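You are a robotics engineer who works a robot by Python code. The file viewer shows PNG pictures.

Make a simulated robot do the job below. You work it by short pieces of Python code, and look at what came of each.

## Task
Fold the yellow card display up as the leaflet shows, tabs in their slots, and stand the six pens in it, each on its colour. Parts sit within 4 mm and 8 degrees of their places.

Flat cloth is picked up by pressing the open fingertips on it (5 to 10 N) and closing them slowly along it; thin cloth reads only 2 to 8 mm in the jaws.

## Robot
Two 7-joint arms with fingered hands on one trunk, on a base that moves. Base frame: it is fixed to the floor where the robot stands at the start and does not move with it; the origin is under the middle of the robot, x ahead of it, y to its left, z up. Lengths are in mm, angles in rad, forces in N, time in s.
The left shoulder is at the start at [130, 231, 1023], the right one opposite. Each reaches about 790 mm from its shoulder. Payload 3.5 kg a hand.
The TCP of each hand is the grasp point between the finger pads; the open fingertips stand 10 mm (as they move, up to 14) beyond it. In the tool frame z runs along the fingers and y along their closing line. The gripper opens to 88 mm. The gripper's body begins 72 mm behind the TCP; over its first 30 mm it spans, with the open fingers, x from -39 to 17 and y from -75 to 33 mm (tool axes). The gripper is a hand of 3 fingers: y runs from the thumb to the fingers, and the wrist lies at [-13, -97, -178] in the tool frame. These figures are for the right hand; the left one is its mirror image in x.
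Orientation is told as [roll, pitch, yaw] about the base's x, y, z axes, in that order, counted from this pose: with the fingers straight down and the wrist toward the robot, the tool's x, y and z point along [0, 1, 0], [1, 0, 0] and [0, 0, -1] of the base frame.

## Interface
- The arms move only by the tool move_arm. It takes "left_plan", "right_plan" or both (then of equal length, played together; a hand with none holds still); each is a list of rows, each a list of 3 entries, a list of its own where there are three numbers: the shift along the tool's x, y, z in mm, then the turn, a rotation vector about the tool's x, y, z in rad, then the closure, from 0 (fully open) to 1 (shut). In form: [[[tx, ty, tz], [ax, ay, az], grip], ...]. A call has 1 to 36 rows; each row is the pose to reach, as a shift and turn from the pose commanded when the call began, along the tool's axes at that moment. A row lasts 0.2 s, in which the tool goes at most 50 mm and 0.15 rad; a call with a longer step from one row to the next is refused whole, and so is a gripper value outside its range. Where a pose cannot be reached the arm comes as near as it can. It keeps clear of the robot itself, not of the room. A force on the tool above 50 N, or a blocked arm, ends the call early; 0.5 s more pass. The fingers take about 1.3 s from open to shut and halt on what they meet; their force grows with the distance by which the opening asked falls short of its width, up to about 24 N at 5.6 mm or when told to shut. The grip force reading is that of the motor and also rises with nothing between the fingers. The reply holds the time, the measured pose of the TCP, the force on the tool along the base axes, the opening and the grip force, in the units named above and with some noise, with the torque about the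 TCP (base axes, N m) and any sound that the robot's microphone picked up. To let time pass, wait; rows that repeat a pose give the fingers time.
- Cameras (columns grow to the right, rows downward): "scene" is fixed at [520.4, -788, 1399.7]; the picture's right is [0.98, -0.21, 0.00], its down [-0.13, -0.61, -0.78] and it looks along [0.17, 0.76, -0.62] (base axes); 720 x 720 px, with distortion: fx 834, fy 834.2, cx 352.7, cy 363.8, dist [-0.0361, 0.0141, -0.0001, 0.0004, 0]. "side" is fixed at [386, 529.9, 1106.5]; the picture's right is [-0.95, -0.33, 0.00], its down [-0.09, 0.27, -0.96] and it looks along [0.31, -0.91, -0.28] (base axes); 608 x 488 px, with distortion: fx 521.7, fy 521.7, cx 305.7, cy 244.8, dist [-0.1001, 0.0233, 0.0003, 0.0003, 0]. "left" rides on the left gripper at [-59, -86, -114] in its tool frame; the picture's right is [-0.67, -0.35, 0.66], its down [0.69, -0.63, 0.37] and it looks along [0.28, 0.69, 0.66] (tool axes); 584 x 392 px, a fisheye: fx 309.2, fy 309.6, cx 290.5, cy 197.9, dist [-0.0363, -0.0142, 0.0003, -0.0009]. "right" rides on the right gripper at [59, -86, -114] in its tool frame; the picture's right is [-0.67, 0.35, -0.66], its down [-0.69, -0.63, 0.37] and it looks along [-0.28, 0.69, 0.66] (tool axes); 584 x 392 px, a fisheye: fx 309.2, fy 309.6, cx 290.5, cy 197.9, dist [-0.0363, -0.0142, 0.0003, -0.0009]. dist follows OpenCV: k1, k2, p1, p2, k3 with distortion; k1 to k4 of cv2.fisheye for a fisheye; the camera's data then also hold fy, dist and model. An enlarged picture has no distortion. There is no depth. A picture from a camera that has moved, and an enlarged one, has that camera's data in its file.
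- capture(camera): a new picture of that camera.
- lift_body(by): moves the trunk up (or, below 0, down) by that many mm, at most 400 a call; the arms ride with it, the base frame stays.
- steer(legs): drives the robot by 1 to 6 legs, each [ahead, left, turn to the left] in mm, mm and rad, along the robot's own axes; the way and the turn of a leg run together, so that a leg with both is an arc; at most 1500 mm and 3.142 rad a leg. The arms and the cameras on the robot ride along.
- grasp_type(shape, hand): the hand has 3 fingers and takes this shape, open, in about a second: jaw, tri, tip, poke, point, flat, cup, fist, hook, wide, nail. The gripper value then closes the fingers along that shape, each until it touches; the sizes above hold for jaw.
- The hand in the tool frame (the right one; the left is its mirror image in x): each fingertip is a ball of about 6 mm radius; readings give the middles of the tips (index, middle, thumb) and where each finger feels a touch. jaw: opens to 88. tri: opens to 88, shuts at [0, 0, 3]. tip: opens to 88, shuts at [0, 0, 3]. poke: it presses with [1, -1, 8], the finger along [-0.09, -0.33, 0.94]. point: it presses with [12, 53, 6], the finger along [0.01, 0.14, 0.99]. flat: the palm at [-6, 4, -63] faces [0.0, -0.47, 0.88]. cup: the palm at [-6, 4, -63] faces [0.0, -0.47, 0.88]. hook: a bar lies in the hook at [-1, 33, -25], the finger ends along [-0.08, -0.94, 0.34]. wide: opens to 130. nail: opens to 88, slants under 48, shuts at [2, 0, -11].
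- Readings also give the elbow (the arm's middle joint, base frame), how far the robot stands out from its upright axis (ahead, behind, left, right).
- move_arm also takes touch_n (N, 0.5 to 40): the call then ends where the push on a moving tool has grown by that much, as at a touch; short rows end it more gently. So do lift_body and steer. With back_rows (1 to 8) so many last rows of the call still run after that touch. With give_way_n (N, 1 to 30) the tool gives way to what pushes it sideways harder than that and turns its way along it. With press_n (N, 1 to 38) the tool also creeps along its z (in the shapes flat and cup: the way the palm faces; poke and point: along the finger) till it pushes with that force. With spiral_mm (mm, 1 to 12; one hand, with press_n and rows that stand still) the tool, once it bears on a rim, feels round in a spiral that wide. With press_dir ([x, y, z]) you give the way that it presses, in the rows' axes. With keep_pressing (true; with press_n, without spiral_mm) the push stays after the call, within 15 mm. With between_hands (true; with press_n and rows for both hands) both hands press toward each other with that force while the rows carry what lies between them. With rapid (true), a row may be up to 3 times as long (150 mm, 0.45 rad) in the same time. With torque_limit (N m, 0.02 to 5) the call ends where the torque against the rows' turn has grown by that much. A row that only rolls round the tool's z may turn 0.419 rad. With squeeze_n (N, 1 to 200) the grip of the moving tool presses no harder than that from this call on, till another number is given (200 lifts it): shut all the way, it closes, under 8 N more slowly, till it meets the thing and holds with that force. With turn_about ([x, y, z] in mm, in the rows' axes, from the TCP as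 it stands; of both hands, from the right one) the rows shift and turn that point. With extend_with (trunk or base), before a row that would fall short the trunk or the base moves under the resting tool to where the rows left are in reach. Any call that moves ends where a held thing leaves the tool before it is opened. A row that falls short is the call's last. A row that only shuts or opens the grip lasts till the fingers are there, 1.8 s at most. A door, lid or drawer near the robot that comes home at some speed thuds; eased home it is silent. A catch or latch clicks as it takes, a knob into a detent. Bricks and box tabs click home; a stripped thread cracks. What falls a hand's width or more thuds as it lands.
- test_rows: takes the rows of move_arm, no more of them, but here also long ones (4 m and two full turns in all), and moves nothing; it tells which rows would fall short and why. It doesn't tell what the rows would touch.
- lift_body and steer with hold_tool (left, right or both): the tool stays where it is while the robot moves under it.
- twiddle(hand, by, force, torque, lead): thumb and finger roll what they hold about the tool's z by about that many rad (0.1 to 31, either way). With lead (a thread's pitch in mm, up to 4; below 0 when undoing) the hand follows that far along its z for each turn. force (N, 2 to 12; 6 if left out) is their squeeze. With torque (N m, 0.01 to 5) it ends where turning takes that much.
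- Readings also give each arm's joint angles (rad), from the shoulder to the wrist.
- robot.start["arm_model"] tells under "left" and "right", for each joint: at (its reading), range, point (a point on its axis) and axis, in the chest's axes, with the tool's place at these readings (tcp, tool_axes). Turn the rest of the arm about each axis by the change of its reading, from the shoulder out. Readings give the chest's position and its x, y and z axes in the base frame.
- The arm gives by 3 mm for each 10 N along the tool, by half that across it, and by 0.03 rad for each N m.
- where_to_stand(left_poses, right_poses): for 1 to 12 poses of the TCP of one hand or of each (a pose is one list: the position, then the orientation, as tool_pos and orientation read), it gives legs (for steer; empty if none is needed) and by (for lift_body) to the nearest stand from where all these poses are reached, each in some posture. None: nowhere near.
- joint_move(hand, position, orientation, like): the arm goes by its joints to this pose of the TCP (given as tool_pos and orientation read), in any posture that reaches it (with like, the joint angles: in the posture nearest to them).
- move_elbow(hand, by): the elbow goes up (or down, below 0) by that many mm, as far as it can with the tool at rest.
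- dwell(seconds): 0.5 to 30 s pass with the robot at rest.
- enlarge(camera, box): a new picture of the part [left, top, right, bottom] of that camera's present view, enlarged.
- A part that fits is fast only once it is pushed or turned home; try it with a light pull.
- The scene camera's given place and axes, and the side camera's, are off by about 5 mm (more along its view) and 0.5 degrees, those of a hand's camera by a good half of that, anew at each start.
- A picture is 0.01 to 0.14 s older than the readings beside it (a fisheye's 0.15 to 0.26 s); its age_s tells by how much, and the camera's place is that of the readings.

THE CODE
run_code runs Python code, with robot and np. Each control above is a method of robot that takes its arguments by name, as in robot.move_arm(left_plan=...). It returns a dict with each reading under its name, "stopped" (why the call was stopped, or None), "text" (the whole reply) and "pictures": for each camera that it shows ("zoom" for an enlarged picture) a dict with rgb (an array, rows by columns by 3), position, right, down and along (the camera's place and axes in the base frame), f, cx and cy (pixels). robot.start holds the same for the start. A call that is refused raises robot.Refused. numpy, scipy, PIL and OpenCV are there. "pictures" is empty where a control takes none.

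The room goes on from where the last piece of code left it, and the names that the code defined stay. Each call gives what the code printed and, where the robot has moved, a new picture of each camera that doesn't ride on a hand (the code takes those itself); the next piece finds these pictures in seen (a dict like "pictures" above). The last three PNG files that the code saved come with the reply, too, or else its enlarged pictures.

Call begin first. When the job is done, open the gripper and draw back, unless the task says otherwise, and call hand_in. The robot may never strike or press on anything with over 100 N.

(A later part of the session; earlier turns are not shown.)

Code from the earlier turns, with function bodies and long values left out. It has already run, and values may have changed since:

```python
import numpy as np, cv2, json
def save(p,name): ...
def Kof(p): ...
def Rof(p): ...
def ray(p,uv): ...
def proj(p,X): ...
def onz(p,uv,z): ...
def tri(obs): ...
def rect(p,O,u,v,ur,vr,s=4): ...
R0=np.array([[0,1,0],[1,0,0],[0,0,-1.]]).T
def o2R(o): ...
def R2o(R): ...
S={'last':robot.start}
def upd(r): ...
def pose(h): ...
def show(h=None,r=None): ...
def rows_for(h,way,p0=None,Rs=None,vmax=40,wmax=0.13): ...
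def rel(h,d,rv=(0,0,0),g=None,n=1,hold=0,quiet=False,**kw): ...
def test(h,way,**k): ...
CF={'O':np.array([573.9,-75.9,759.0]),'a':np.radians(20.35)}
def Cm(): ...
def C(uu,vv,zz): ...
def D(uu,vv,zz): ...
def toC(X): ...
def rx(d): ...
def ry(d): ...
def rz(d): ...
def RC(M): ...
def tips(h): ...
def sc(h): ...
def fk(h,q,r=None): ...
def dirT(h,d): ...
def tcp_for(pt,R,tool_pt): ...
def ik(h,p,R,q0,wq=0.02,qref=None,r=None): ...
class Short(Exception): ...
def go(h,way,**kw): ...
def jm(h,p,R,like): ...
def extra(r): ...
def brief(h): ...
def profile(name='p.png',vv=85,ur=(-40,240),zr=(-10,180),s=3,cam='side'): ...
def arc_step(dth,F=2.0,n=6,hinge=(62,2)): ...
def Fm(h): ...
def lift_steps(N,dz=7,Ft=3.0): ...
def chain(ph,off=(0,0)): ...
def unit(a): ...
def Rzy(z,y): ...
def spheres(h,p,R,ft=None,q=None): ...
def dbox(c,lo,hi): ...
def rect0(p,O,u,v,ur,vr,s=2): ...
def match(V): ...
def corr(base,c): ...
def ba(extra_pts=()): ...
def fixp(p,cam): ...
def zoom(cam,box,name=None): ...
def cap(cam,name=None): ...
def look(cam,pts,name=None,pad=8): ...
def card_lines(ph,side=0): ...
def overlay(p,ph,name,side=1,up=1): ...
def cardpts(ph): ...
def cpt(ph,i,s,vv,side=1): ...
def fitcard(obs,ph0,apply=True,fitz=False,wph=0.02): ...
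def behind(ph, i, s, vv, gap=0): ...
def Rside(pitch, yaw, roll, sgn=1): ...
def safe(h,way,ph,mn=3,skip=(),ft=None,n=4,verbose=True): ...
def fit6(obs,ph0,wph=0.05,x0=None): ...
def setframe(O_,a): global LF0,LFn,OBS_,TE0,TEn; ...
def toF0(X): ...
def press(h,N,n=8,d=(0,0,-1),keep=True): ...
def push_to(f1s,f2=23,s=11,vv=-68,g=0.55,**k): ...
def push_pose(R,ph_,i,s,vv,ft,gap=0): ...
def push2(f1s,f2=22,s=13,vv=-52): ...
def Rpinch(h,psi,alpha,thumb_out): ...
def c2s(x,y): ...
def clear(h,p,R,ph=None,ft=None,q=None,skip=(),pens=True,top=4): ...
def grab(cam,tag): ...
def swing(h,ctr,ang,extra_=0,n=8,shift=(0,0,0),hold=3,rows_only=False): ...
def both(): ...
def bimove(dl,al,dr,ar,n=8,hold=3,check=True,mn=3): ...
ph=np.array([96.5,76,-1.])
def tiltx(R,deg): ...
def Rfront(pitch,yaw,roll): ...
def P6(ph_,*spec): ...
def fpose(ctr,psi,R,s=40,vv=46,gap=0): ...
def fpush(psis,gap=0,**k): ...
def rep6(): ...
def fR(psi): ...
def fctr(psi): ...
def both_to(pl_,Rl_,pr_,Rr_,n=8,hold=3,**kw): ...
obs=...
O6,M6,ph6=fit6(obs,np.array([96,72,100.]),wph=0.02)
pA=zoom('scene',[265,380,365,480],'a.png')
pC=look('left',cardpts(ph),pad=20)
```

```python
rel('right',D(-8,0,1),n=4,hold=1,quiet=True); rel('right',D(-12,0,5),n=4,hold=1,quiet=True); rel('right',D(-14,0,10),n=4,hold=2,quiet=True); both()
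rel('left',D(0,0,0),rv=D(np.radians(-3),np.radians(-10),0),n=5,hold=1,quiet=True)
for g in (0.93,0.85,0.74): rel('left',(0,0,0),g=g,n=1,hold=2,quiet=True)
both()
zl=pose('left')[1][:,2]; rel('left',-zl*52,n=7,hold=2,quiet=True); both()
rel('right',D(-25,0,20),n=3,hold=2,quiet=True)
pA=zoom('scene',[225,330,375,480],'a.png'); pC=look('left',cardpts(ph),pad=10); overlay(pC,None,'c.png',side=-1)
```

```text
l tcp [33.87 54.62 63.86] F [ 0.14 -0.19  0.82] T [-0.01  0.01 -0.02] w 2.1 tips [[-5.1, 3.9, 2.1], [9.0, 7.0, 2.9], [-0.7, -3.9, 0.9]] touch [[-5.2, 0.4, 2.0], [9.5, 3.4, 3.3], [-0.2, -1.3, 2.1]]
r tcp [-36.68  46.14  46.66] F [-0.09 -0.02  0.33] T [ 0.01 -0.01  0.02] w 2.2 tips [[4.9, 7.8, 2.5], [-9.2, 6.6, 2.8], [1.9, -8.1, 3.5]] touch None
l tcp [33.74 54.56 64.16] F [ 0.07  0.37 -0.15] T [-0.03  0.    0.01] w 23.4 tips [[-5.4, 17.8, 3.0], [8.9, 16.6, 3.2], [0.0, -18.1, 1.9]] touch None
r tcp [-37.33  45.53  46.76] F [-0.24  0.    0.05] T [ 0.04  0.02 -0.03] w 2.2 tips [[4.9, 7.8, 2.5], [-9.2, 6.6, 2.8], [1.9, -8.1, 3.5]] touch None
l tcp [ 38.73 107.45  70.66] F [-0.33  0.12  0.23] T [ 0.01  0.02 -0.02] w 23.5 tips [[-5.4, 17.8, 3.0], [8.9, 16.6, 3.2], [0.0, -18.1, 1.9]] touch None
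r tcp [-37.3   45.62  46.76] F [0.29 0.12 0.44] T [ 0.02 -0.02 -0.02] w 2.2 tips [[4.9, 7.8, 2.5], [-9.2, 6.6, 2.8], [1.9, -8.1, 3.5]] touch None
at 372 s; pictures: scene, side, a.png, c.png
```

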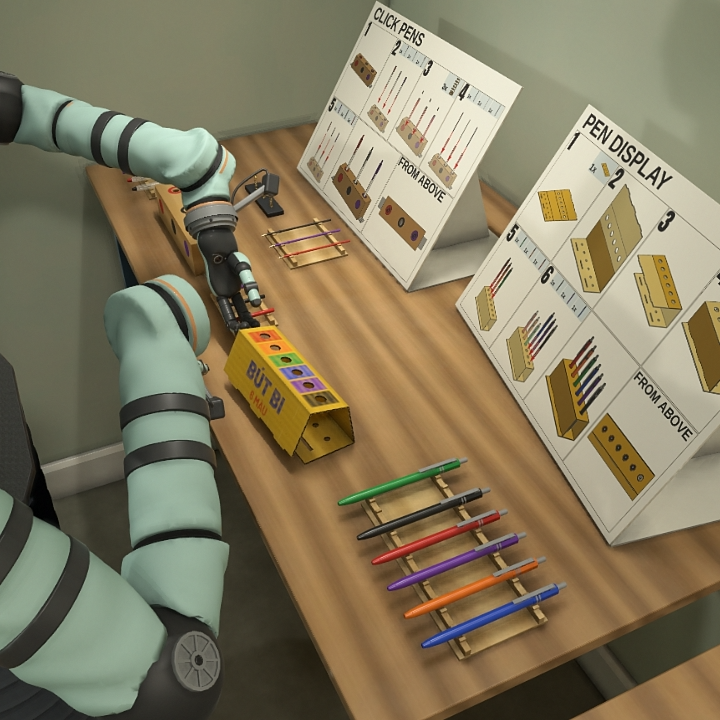

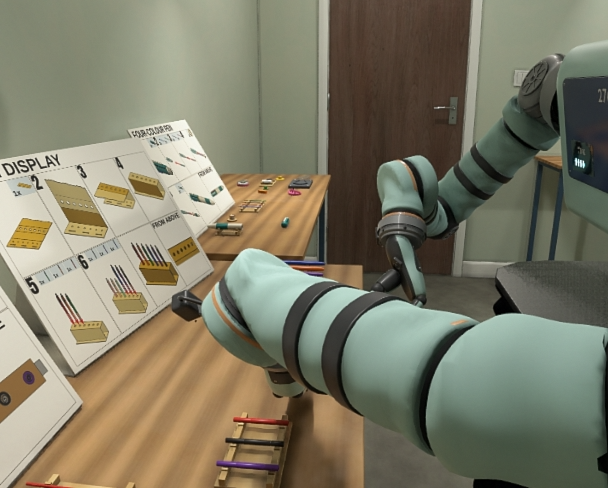

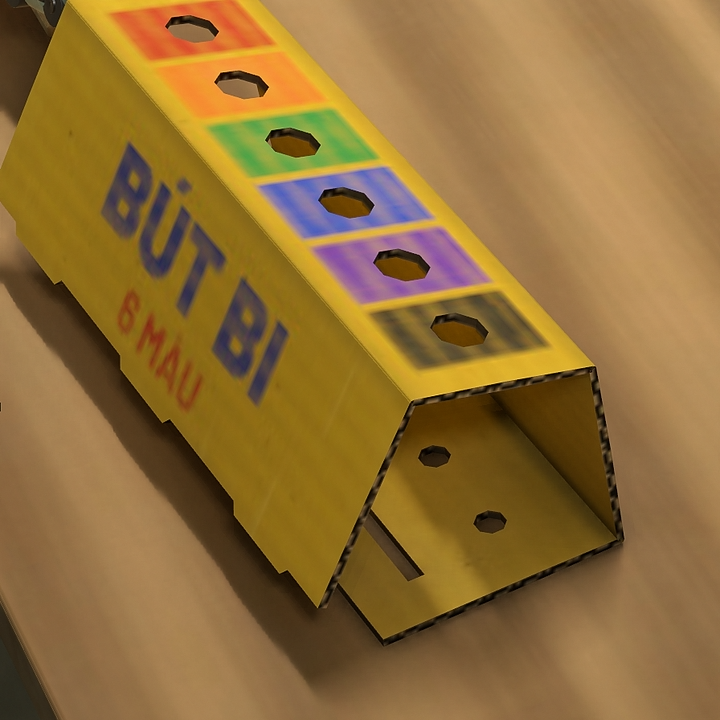

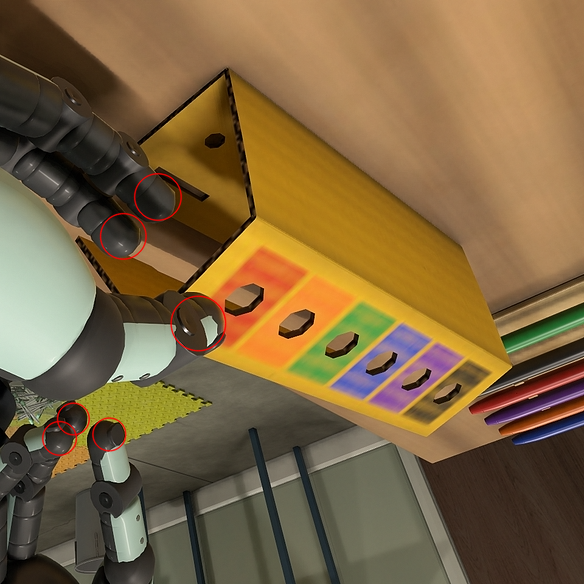

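```python
obs=[(pA,(0,0,-85,1),(384,640)),(pA,(1,0,-85,-1),(623,541)),(pA,(2,0,-85,-1),(596,366)),(pA,(3,0,-85,-1),(411,402)),(pA,(3,54.5,-85,-1),(318,607)),(pA,(2,23,-65,-1),(459,329)),(pA,(2,23,65,-1),(192,29)),(pA,(0,39,-65,1),(490,521)),(pA,(0,39,-39,1),(434,456)),
(pC,(1,0,85,-1),(229,68)),(pC,(2,0,85,-1),(257,218)),(pC,(2,0,-85,-1),(512,369)),(pC,(3,0,-85,-1),(427,436)),(pC,(2,23,13,-1),(342,345)),(pC,(0,39,65,1),(215,141)),(pC,(3,54.5,85,-1),(76,242))]
ph=fitcard(obs,np.array([96,70,72.]),fitz=True); setframe(CF['O'],CF['a']); print(chain(ph),CF)
overlay(pA,ph,'a.png',side=-1)
```

```text
shift [-1.62 -1.05 -0.09] yaw 20.12 ph [97.18 68.02 77.56] res [0.44 0.79 0.78 0.55 0.72 0.29 2.13 0.58 0.76 0.51 0.36 2.33 1.21 1.17 0.62 0.3 ]
[[  0.     1.25]
 [ 62.     1.25]
 [ 55.    56.81]
 [ 10.52  68.56]
 [-14.42  20.1 ]] {'O': array([573.29, -84.05, 758.86]), 'a': np.float64(0.35110224898730225)}
at 372 s; pictures: a.png
```

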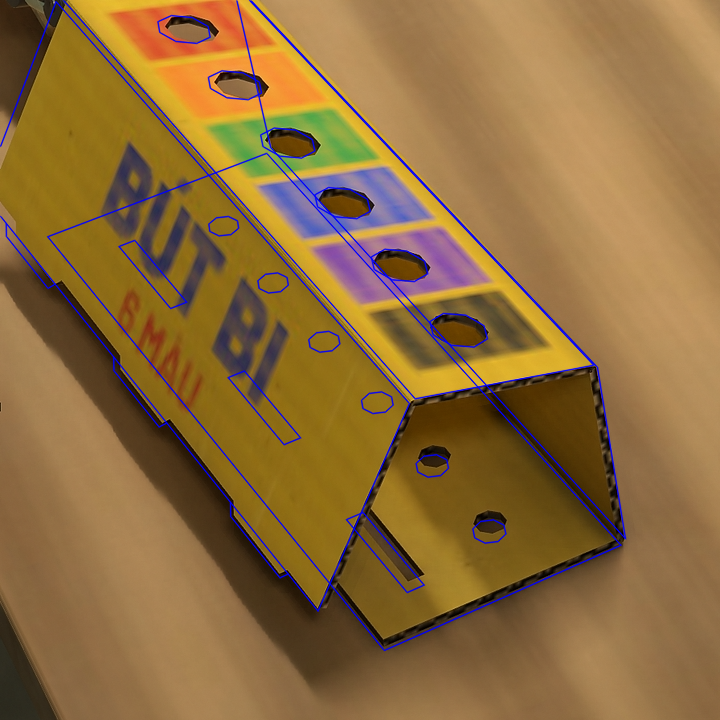

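```python
way=[(C(35,135,120),pose('left')[1],0.74),(C(30,190,170),pose('left')[1],0.74)]
if safe('left',way,ph): go('left',way,vmax=20,quiet=True); sc('left')
RV=RC(np.eye(3))
way=[(C(-50,20,130),pose('right')[1],0.97),(C(24,-10,135),RV,0.0)]
r=test('right',way,wmax=0.15)
if safe('right',way,ph) and 'every' in r['text']: go('right',way,vmax=20,wmax=0.1,hold=4,quiet=True); sc('right')
fto=np.array(S['last']['right_fingertips']); print(fto)
for z in (80,60,45,36): print(z,clear('right',C(24,0,z),RV,ph))
pB=look('right',cardpts(ph),pad=10); overlay(pB,ph,'b.png',side=-1)
```

```text
worst ('indextip/p2', 22.0) q [ 0.81  1.36 -0.72  1.92  2.51 -1.29  2.6 ]
left tcp [ 31.57 188.5  171.54] tips [[33.3, 187.7, 152.8], [19.5, 188.0, 156.7], [34.9, 184.2, 188.9]] F [ 0.32 -0.01  0.9 ] q [0.805, 1.374, -0.703, 1.937, 2.512, -1.283, 2.604] elb [-166.91  546.5   315.64]
every row is in reach
right fingertips at the last pose, as now bent (base frame): [[605.0, -77.0, 892.0], [609.0, -91.0, 892.0], [591.0, -86.0, 892.0]]
worst ('thumbtip/p3', 53.0) q [ 0.62 -0.35 -0.26  2.03  0.46 -2.35  0.99]
right tcp [ 26.    -8.72 136.44] tips [[75.2, -3.6, 134.9], [76.3, -18.5, 132.0], [-24.3, -8.2, 135.8]] F [ 0.11 -0.21  0.16] q [0.885, 0.23, -0.618, 2.061, 1.203, -2.525, 1.826] elb [-181.06 -219.89  137.64]
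[[  4.9  49.2   1.6]
 [-10.   50.3   4.5]
 [  0.7 -50.3   0.6]]
80 [('middletip/p1', 19.0), ('middletip/p2', 19.0), ('indextip/p1', 21.0), ('indextip/p2', 21.0)]
60 [('indextip/p1', 11.0), ('indextip/p2', 11.0), ('middle/p1', 11.0), ('middle/p2', 11.0)]
45 [('index/p1', 5.0), ('index/p2', 5.0), ('middle/p1', 5.0), ('middle/p2', 6.0)]
36 [('index/p1', 2.0), ('index/p2', 2.0), ('middle/p1', 2.0), ('middle/p2', 2.0)]
at 382 s; pictures: scene, side, b.png
```

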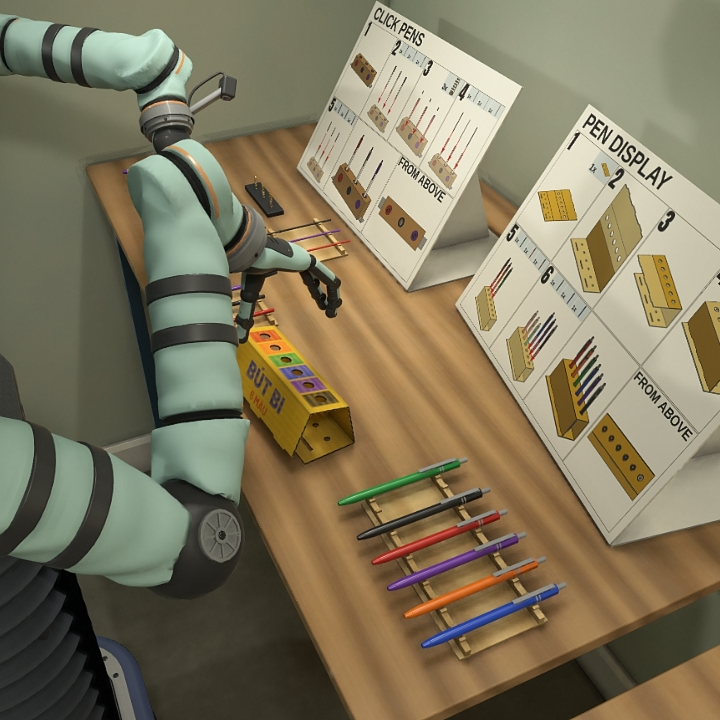

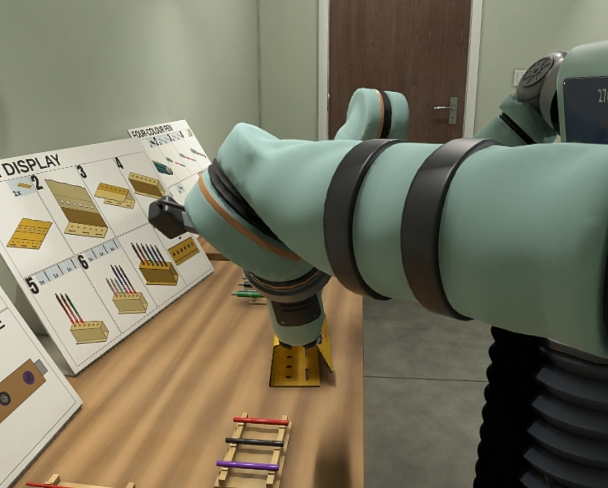

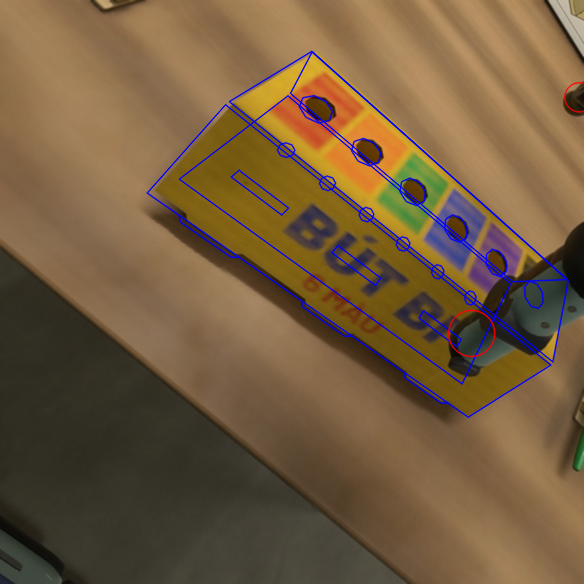

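```python
r=upd(robot.move_elbow(hand='right',by=110)); extra(r); sc('right')
RLq=RC(rx(-15)@ry(-25)@rz(-90))
way=[(C(-10,170,150),RLq,0.97)]
r=test('left',way,wmax=0.15)
if safe('left',way,ph) and 'every' in r['text']: go('left',way,vmax=20,wmax=0.1,hold=2,quiet=True); sc('left')
way=[(C(25,-4,80),RV,0.0),(C(25,-4,35),RV,0.0)]
go('right',way,vmax=10,hold=3,quiet=True); sc('right')
profile('p.png',ur=(-50,100),zr=(-10,110),s=6); pB=look('right',cardpts(ph),pad=10); overlay(pB,None,'b.png',side=-1)
```

```text
right tcp [ 25.97  -8.5  136.64] tips [[75.2, -3.4, 135.2], [76.3, -18.3, 132.4], [-24.3, -8.0, 135.8]] F [-0.65  0.56  0.6 ] q [1.244, 0.59, -1.011, 2.08, 1.361, -2.143, 2.08] elb [-129.92 -295.7   250.44]
left hand would fall short: row 9, 10, 11, 12, 13, 14, 15, 16, 17, 18, 19 (row 9: joint 5, 7 at its end (1 is at the shoulder); short by 1.0 mm and 0.175 rad; another posture of the arm reaches the last pose; with extend_with the robot looks for a place from which the rows are in reach)
left fingertips at the last pose, as now bent (base frame): [[506.0, 53.0, 906.0], [517.0, 59.0, 912.0], [497.0, 87.0, 900.0]]
ik error 12.444346074393692 [ 0.42  1.42 -0.77  2.46  2.81  0.29  2.95]
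right tcp [23.26 -3.99 35.44] tips [[72.5, 0.7, 33.5], [73.5, -14.2, 30.6], [-27.0, -3.0, 35.2]] F [ 0.05  0.11 -0.25] q [1.066, 0.534, -1.136, 1.955, 0.998, -1.888, 1.944] elb [-156.39 -289.2   191.84]
at 386 s; pictures: scene, side, p.png, b.png
```

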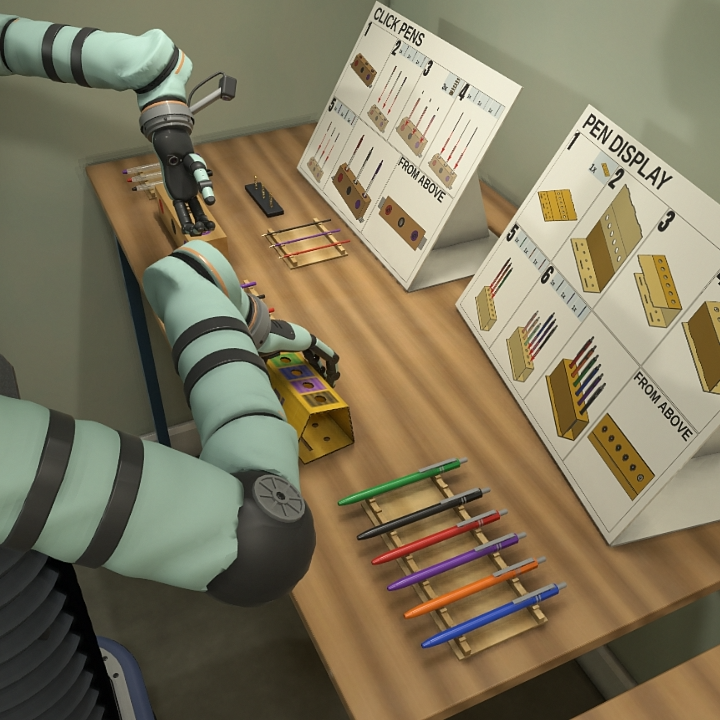

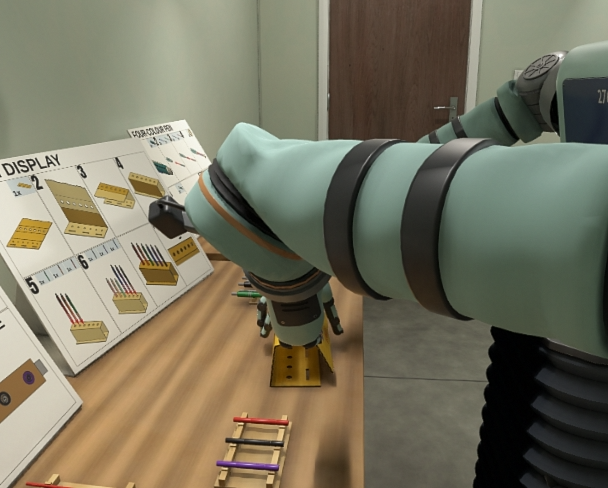

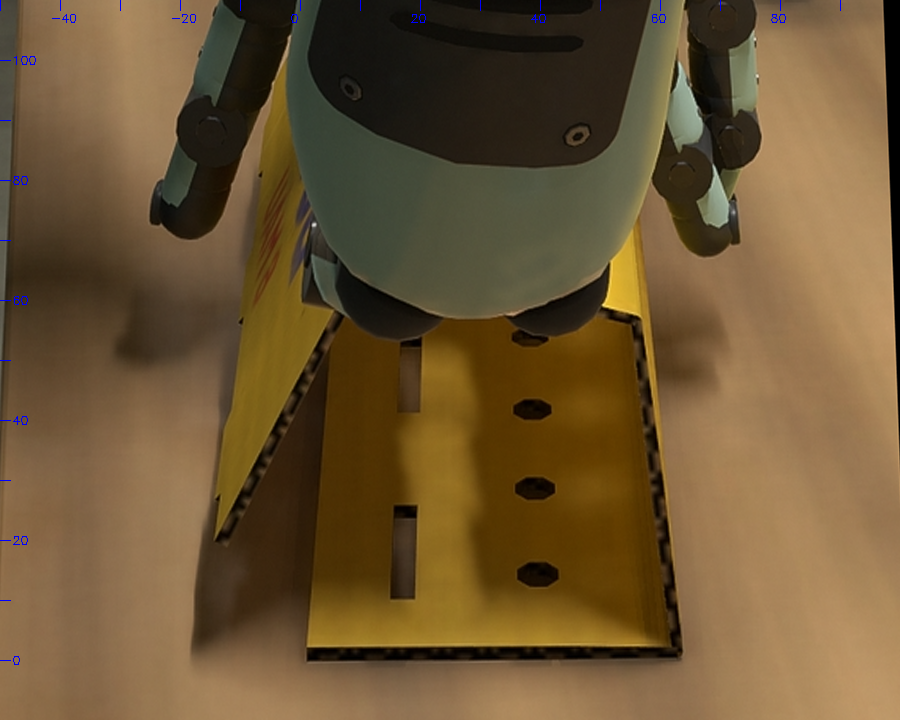

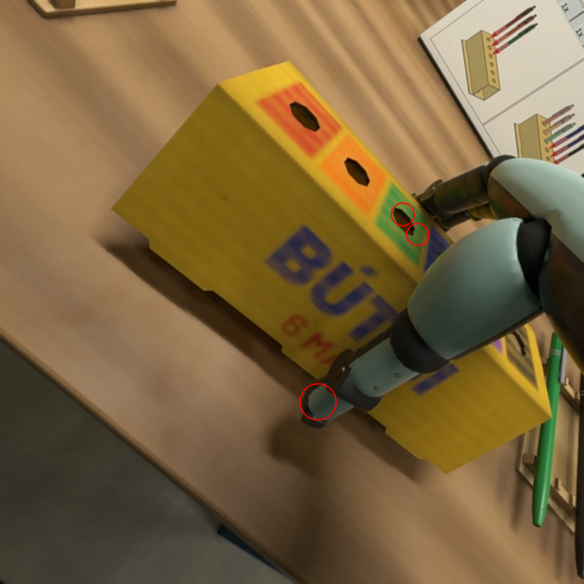

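```python
for w in [(C(50,190,165),Rside(45,0,90,sgn=-1),0.97),(C(10,175,140),RLq,0.97)]:
    r=test('left',[w],wmax=0.15)
    if safe('left',[w],ph) and 'every' in r['text']: go('left',[w],vmax=20,wmax=0.1,hold=2,quiet=True); sc('left')
    else: break
profile('p.png',ur=(-50,100),zr=(-10,110),s=6)
```

```text
every row is in reach
left fingertips at the last pose, as now bent (base frame): [[570.0, 111.0, 923.0], [566.0, 120.0, 913.0], [535.0, 103.0, 920.0]]
worst ('middle/block', 99.0) q [ 0.47  1.32 -0.42  2.3   1.12 -0.84  1.75]
left tcp [ 46.94 189.47 162.24] tips [[53.7, 183.2, 162.9], [54.0, 193.8, 154.0], [39.4, 187.6, 160.6]] F [0.03 0.33 0.33] q [0.454, 1.344, -0.424, 2.323, 1.065, -0.817, 1.784] elb [-212.41  566.79  280.94]
every row is in reach
left fingertips at the last pose, as now bent (base frame): [[522.0, 75.0, 896.0], [533.0, 81.0, 902.0], [520.0, 91.0, 896.0]]
worst ('indextip/p2', 99.0) q [ 0.93  1.54 -1.04  2.34  1.31 -0.36 -0.25]
left tcp [ 10.65 174.43 140.54] tips [[7.8, 166.4, 136.8], [19.9, 168.0, 143.5], [11.5, 181.2, 136.4]] F [-0.26  0.38  0.32] q [0.967, 1.553, -1.077, 2.353, 1.314, -0.342, -0.251] elb [-176.78  558.53  363.64]
at 394 s; pictures: scene, side, p.png
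```

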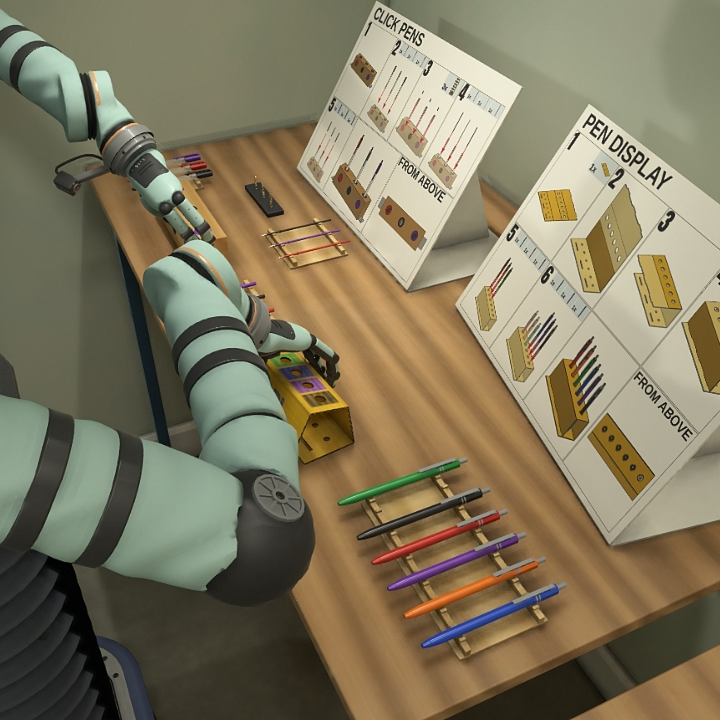

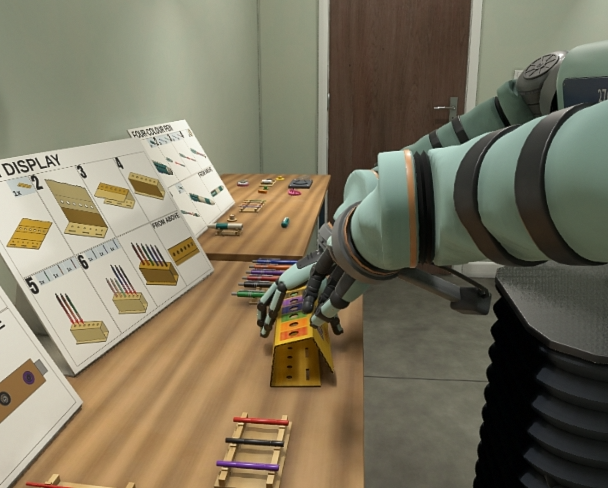

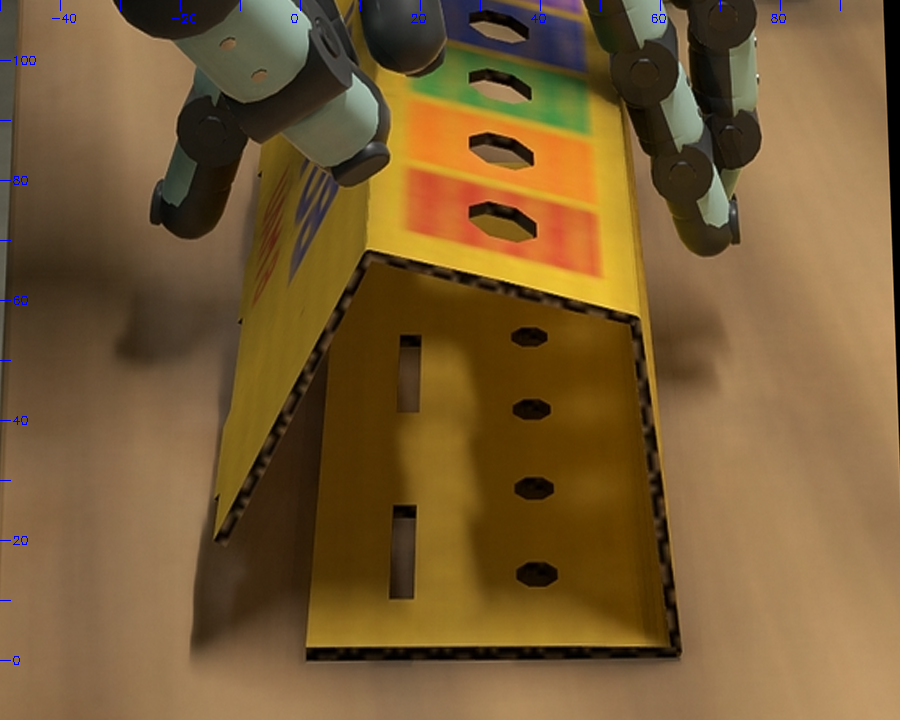

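```python
def sq(op,z,uf=68.0,**k):
    g=1-op/88.; p_=C(uf-(op+12)/2,-4,z)
    go('right',[(p_,RV,g)],vmax=3,hold=4,quiet=True,**k); r=S['last']; print(op,'w',r['right_grip_width'],'gf',r['right_grasp_force'],'F',Fm('right'),tips('right').round(1).tolist(),r.get('right_touch'))
sq(76,32,squeeze_n=5); sq(69,30); sq(62,27)
profile('p.png',ur=(-50,100),zr=(-10,110),s=6)
sq(57,25)
profile('q.png',ur=(-50,100),zr=(-10,110),s=6)
```

```text
76 w 77.8 gf 0.0 F [-0.14 -0.2  -0.15] [[67.9, 0.7, 28.0], [67.7, -13.5, 29.2], [-20.4, -5.2, 29.1]] None
69 w 68.6 gf 0.1 F [ 0.14 -0.22 -0.12] [[67.4, 1.7, 25.3], [67.6, -10.8, 26.7], [-12.9, -2.6, 26.3]] None
62 w 54.5 gf 1.5 F [-0.08  0.07  0.04] [[65.5, -0.1, 24.4], [65.5, -13.4, 25.2], [0.1, -5.0, 25.4]] [[4.5, 27.8, 4.6], [-9.9, 29.1, 2.8], [0.0, -26.3, 3.0]]
57 w 56.2 gf 0.0 F [-0.2   0.02  0.04] [[68.6, -0.9, 20.0], [69.2, -14.4, 20.6], [1.1, -5.2, 22.4]] [None, None, [0.8, -26.5, 3.4]]
at 399 s; pictures: scene, side, p.png, q.png
```

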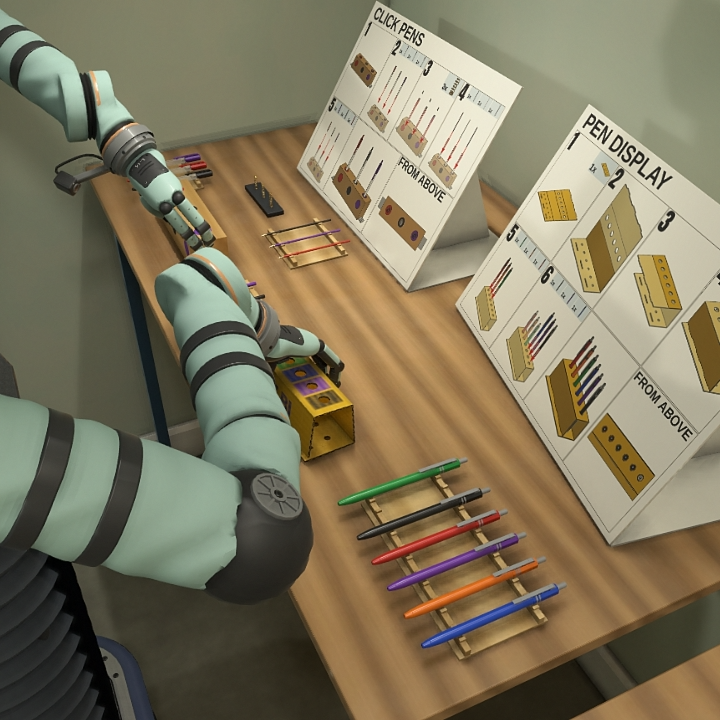

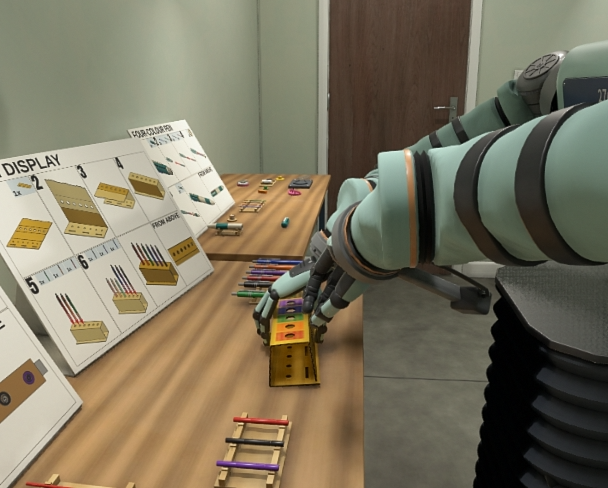

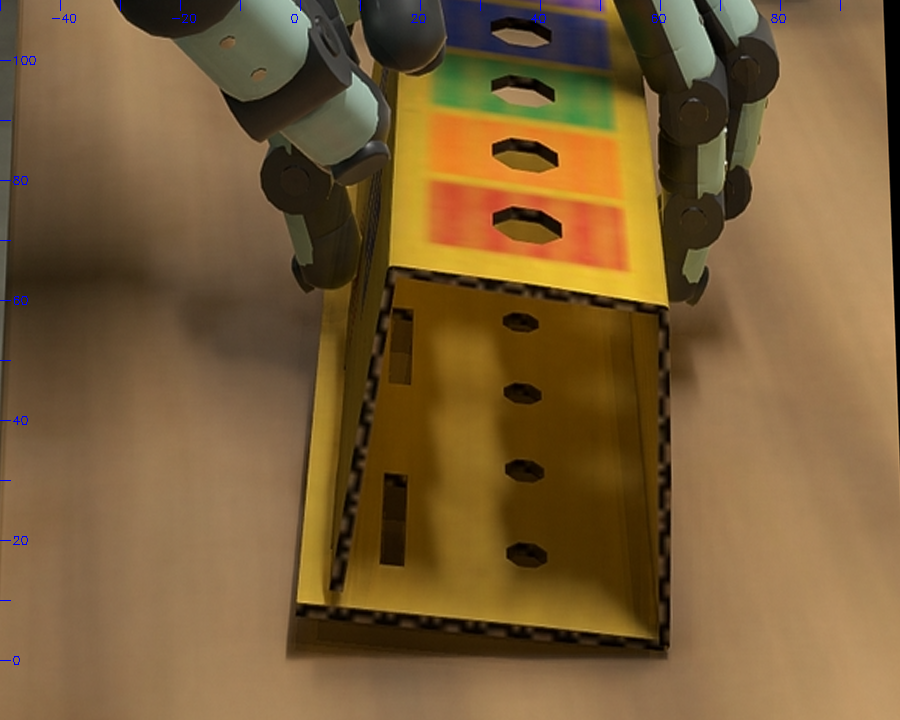

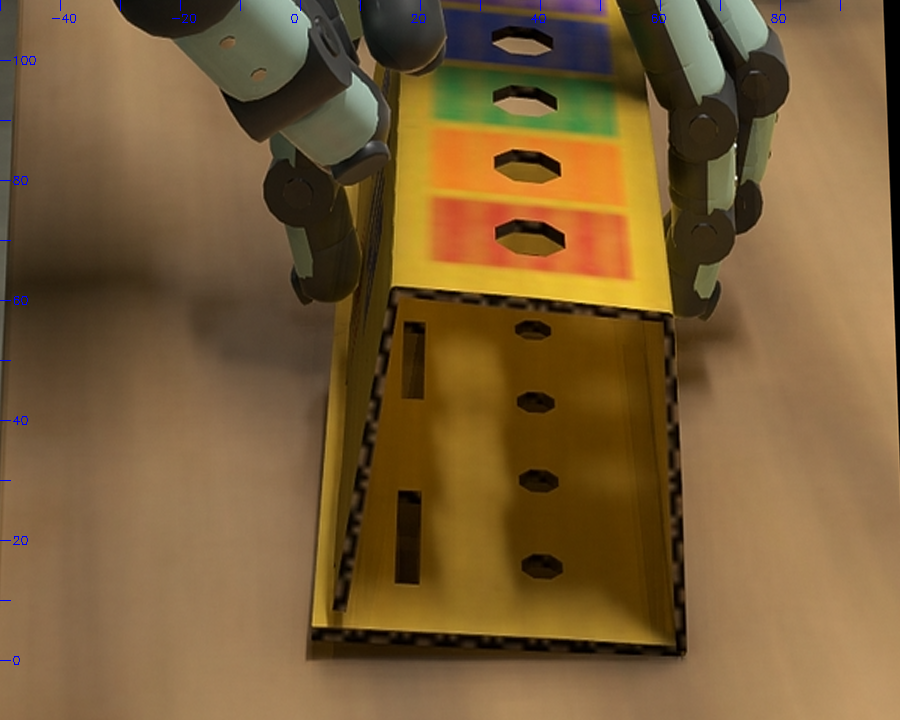

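```python
sq(50,23,uf=67.5)
profile('p.png',ur=(-50,100),zr=(-10,110),s=6)
```

```text
> heard: click, click, click
50 w 47.3 gf 0.7 F [ 0.11 -0.05 -0.16] [[67.0, 1.4, 19.8], [66.5, -12.2, 20.2], [7.1, -2.1, 20.4]] [[5.9, 26.1, 3.9], [-8.9, 25.5, 2.8], [-0.2, -22.6, 3.1]]
at 401 s; pictures: scene, side, p.png
```

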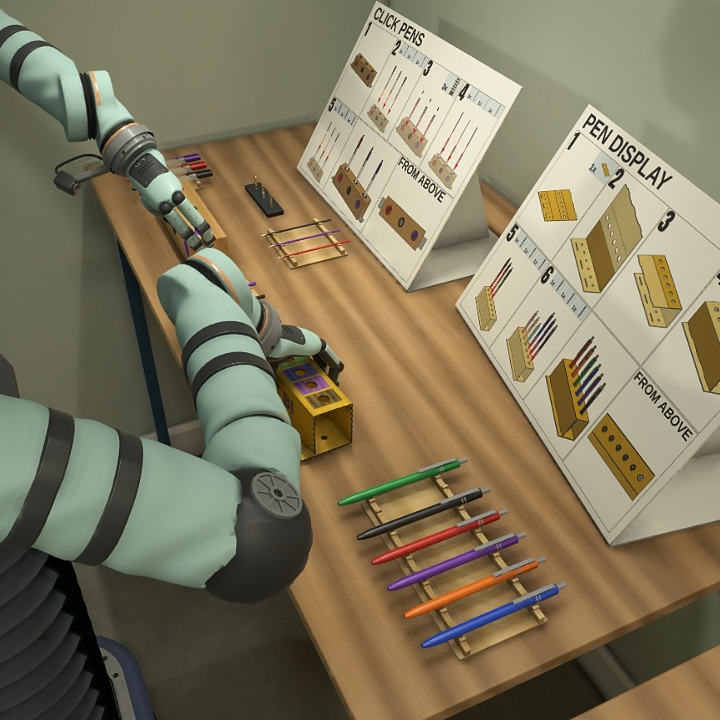

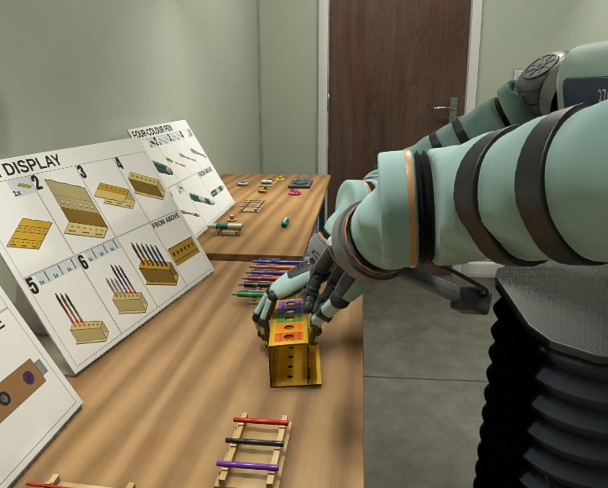

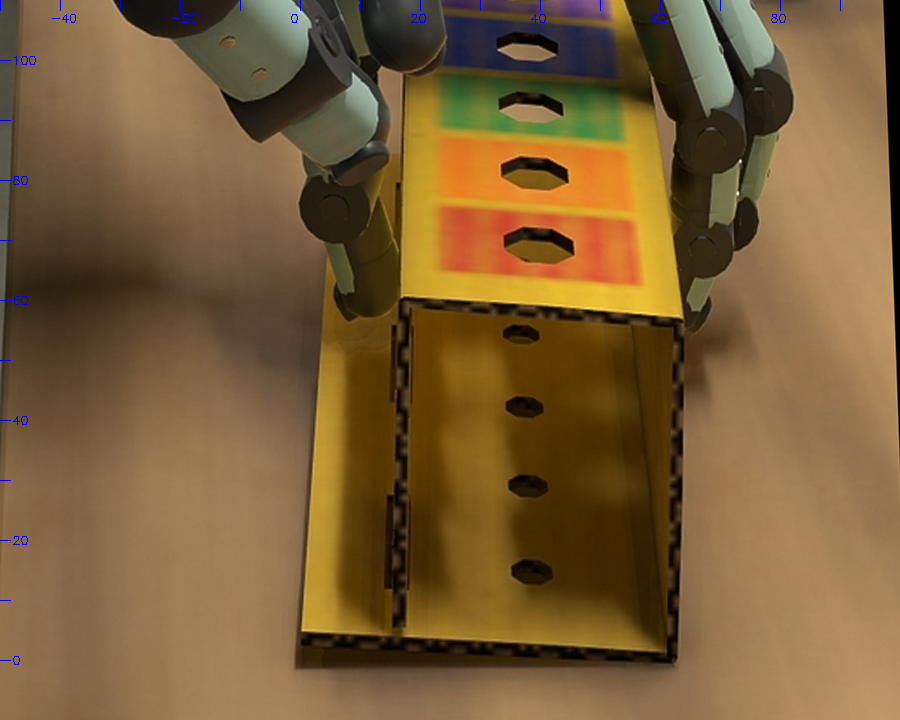

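```python
rel('right',(0,0,0),g=0.35,n=1,hold=3,quiet=True); rel('right',(0,0,0),g=0.15,n=1,hold=3,quiet=True)
rel('right',(0,0,75),n=6,hold=2,quiet=True); sc('right')
r=upd(robot.dwell(seconds=2)); extra(r)
profile('p.png',ur=(-30,90),zr=(-10,90),s=8); pA=zoom('scene',[265,370,375,480],'a.png'); pB=look('right',cardpts((90,90,90)),pad=10); overlay(pB,None,'b.png',side=-1)
```

```text
right tcp [34.37 -4.76 98.34] tips [[77.3, 0.2, 94.1], [77.9, -14.3, 95.0], [-9.5, -5.6, 95.6]] F [ 0.25 -0.46 -0.4 ] q [1.176, 0.548, -1.047, 1.997, 1.204, -2.03, 1.993] elb [-137.97 -288.92  228.94]
at 407 s; pictures: scene, side, p.png, a.png, b.png
```

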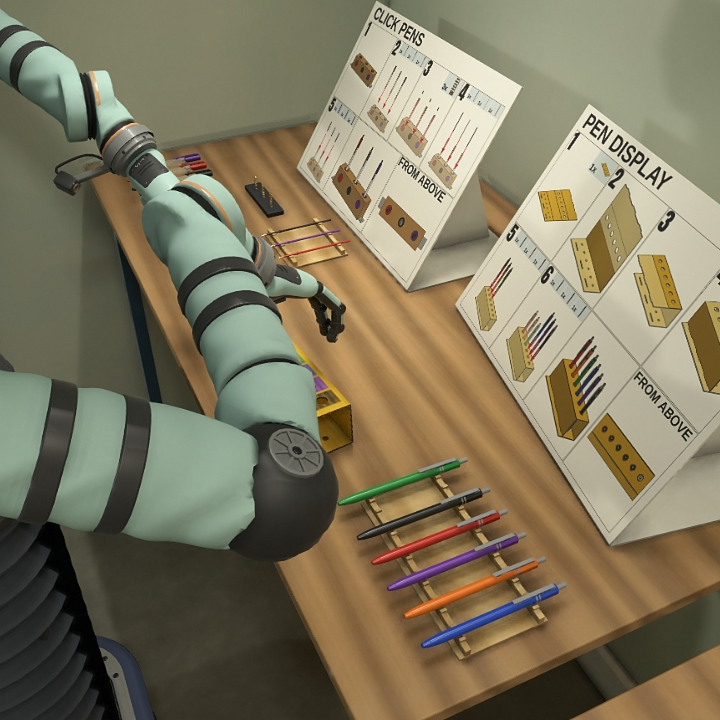

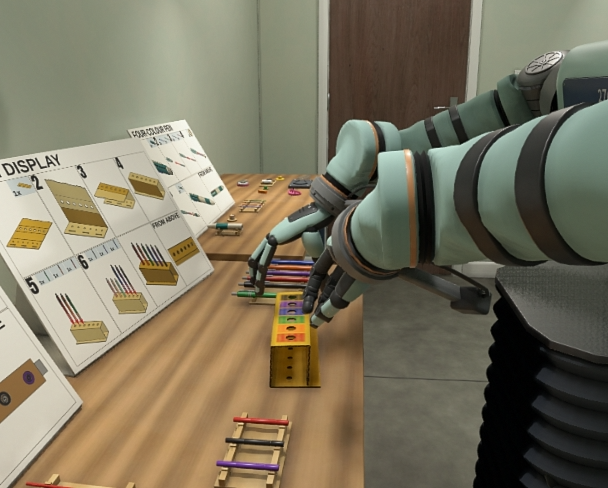

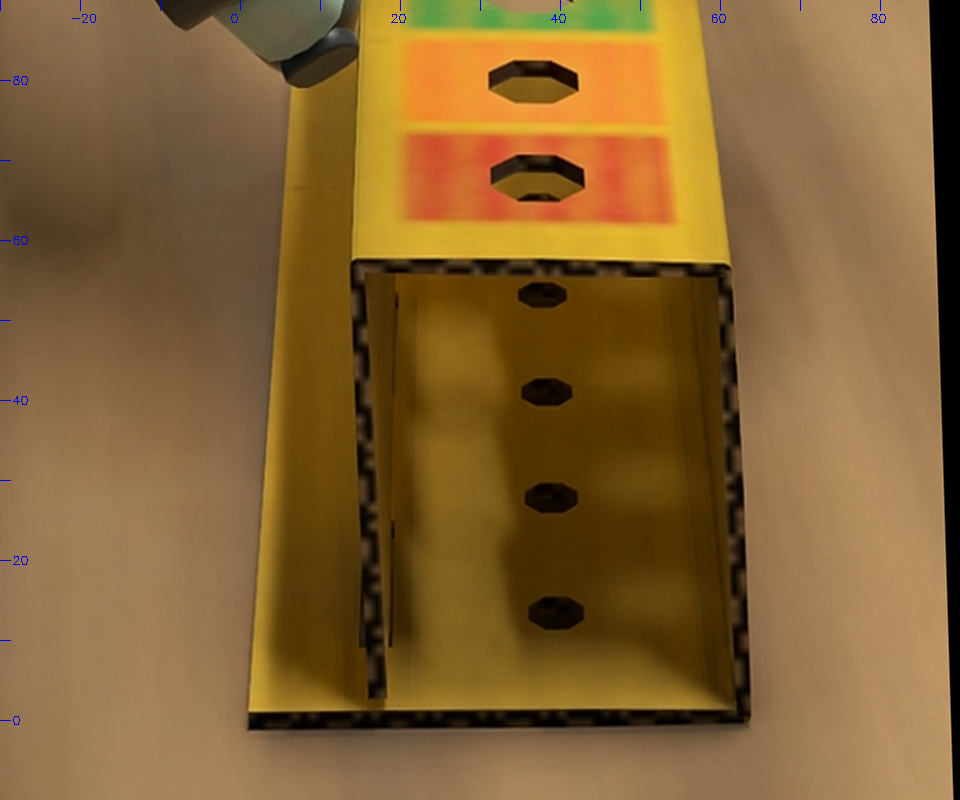

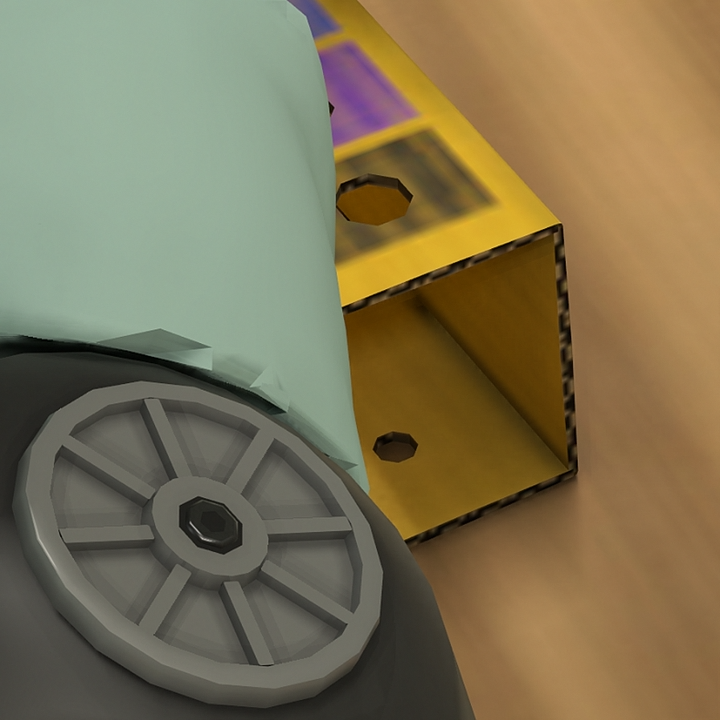

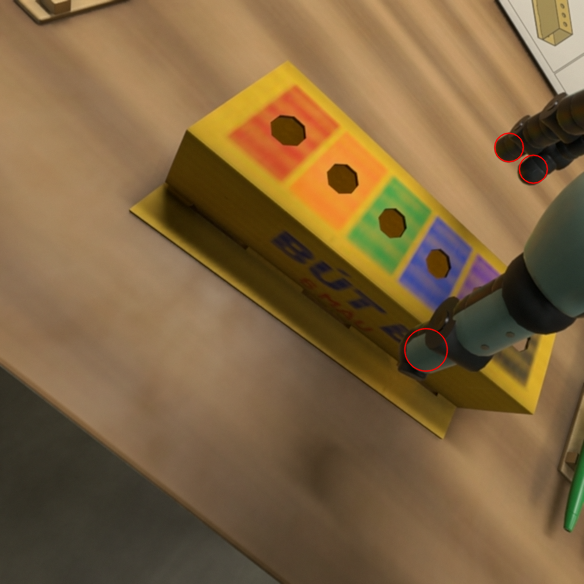

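```python
way=[(C(40,-120,150),RC(rz(25)),0.15),(C(70,-230,140),RC(rz(45)),0.15)]
if safe('right',way,(92,88,92)): go('right',way,vmax=20,wmax=0.1,hold=3,quiet=True); sc('right')
ph=np.array([92.4,87.6,92.4])
RLs=Cm()@rx(-1.3)@ry(-20)@rz(-90)@R0
way=[(C(24,60,120),RLs,0.36),(C(24,0,90),RLs,0.36)]
if safe('left',way,ph): go('left',way,vmax=15,wmax=0.1,hold=4,quiet=True); sc('left')
pA=look('scene',cardpts(ph)); pB=look('side',cardpts(ph)); pC=look('left',cardpts(ph))
overlay(pA,ph,'a.png',side=-1);overlay(pB,ph,'b.png',side=-1);overlay(pC,ph,'c.png',side=-1)
```

```text
worst ('indextip/p1', 45.0) q [ 0.89  1.08 -0.53  1.75  1.83 -1.37  0.13]
right tcp [  70.31 -229.1   139.54] tips [[96.9, -195.1, 135.5], [107.7, -204.8, 136.4], [40.1, -261.0, 136.6]] F [ 0.08 -0.22 -0.21] q [0.929, 1.133, -0.607, 1.768, 1.841, -1.3, 0.12] elb [-246.81 -434.57  280.44]
worst ('indextip/p2', 20.0) q [ 1.27  0.78 -1.23  2.    1.16 -1.04  0.33]
left tcp [25.34  1.11 89.04] tips [[22.4, -33.4, 84.1], [35.5, -33.5, 90.7], [26.3, 35.1, 84.9]] F [ 0.13 -0.   -0.02] q [1.257, 0.785, -1.206, 2.021, 1.157, -1.056, 0.333] elb [-50.33 389.1  270.84]
at 415 s; pictures: scene, side, a.png, b.png, c.png
```

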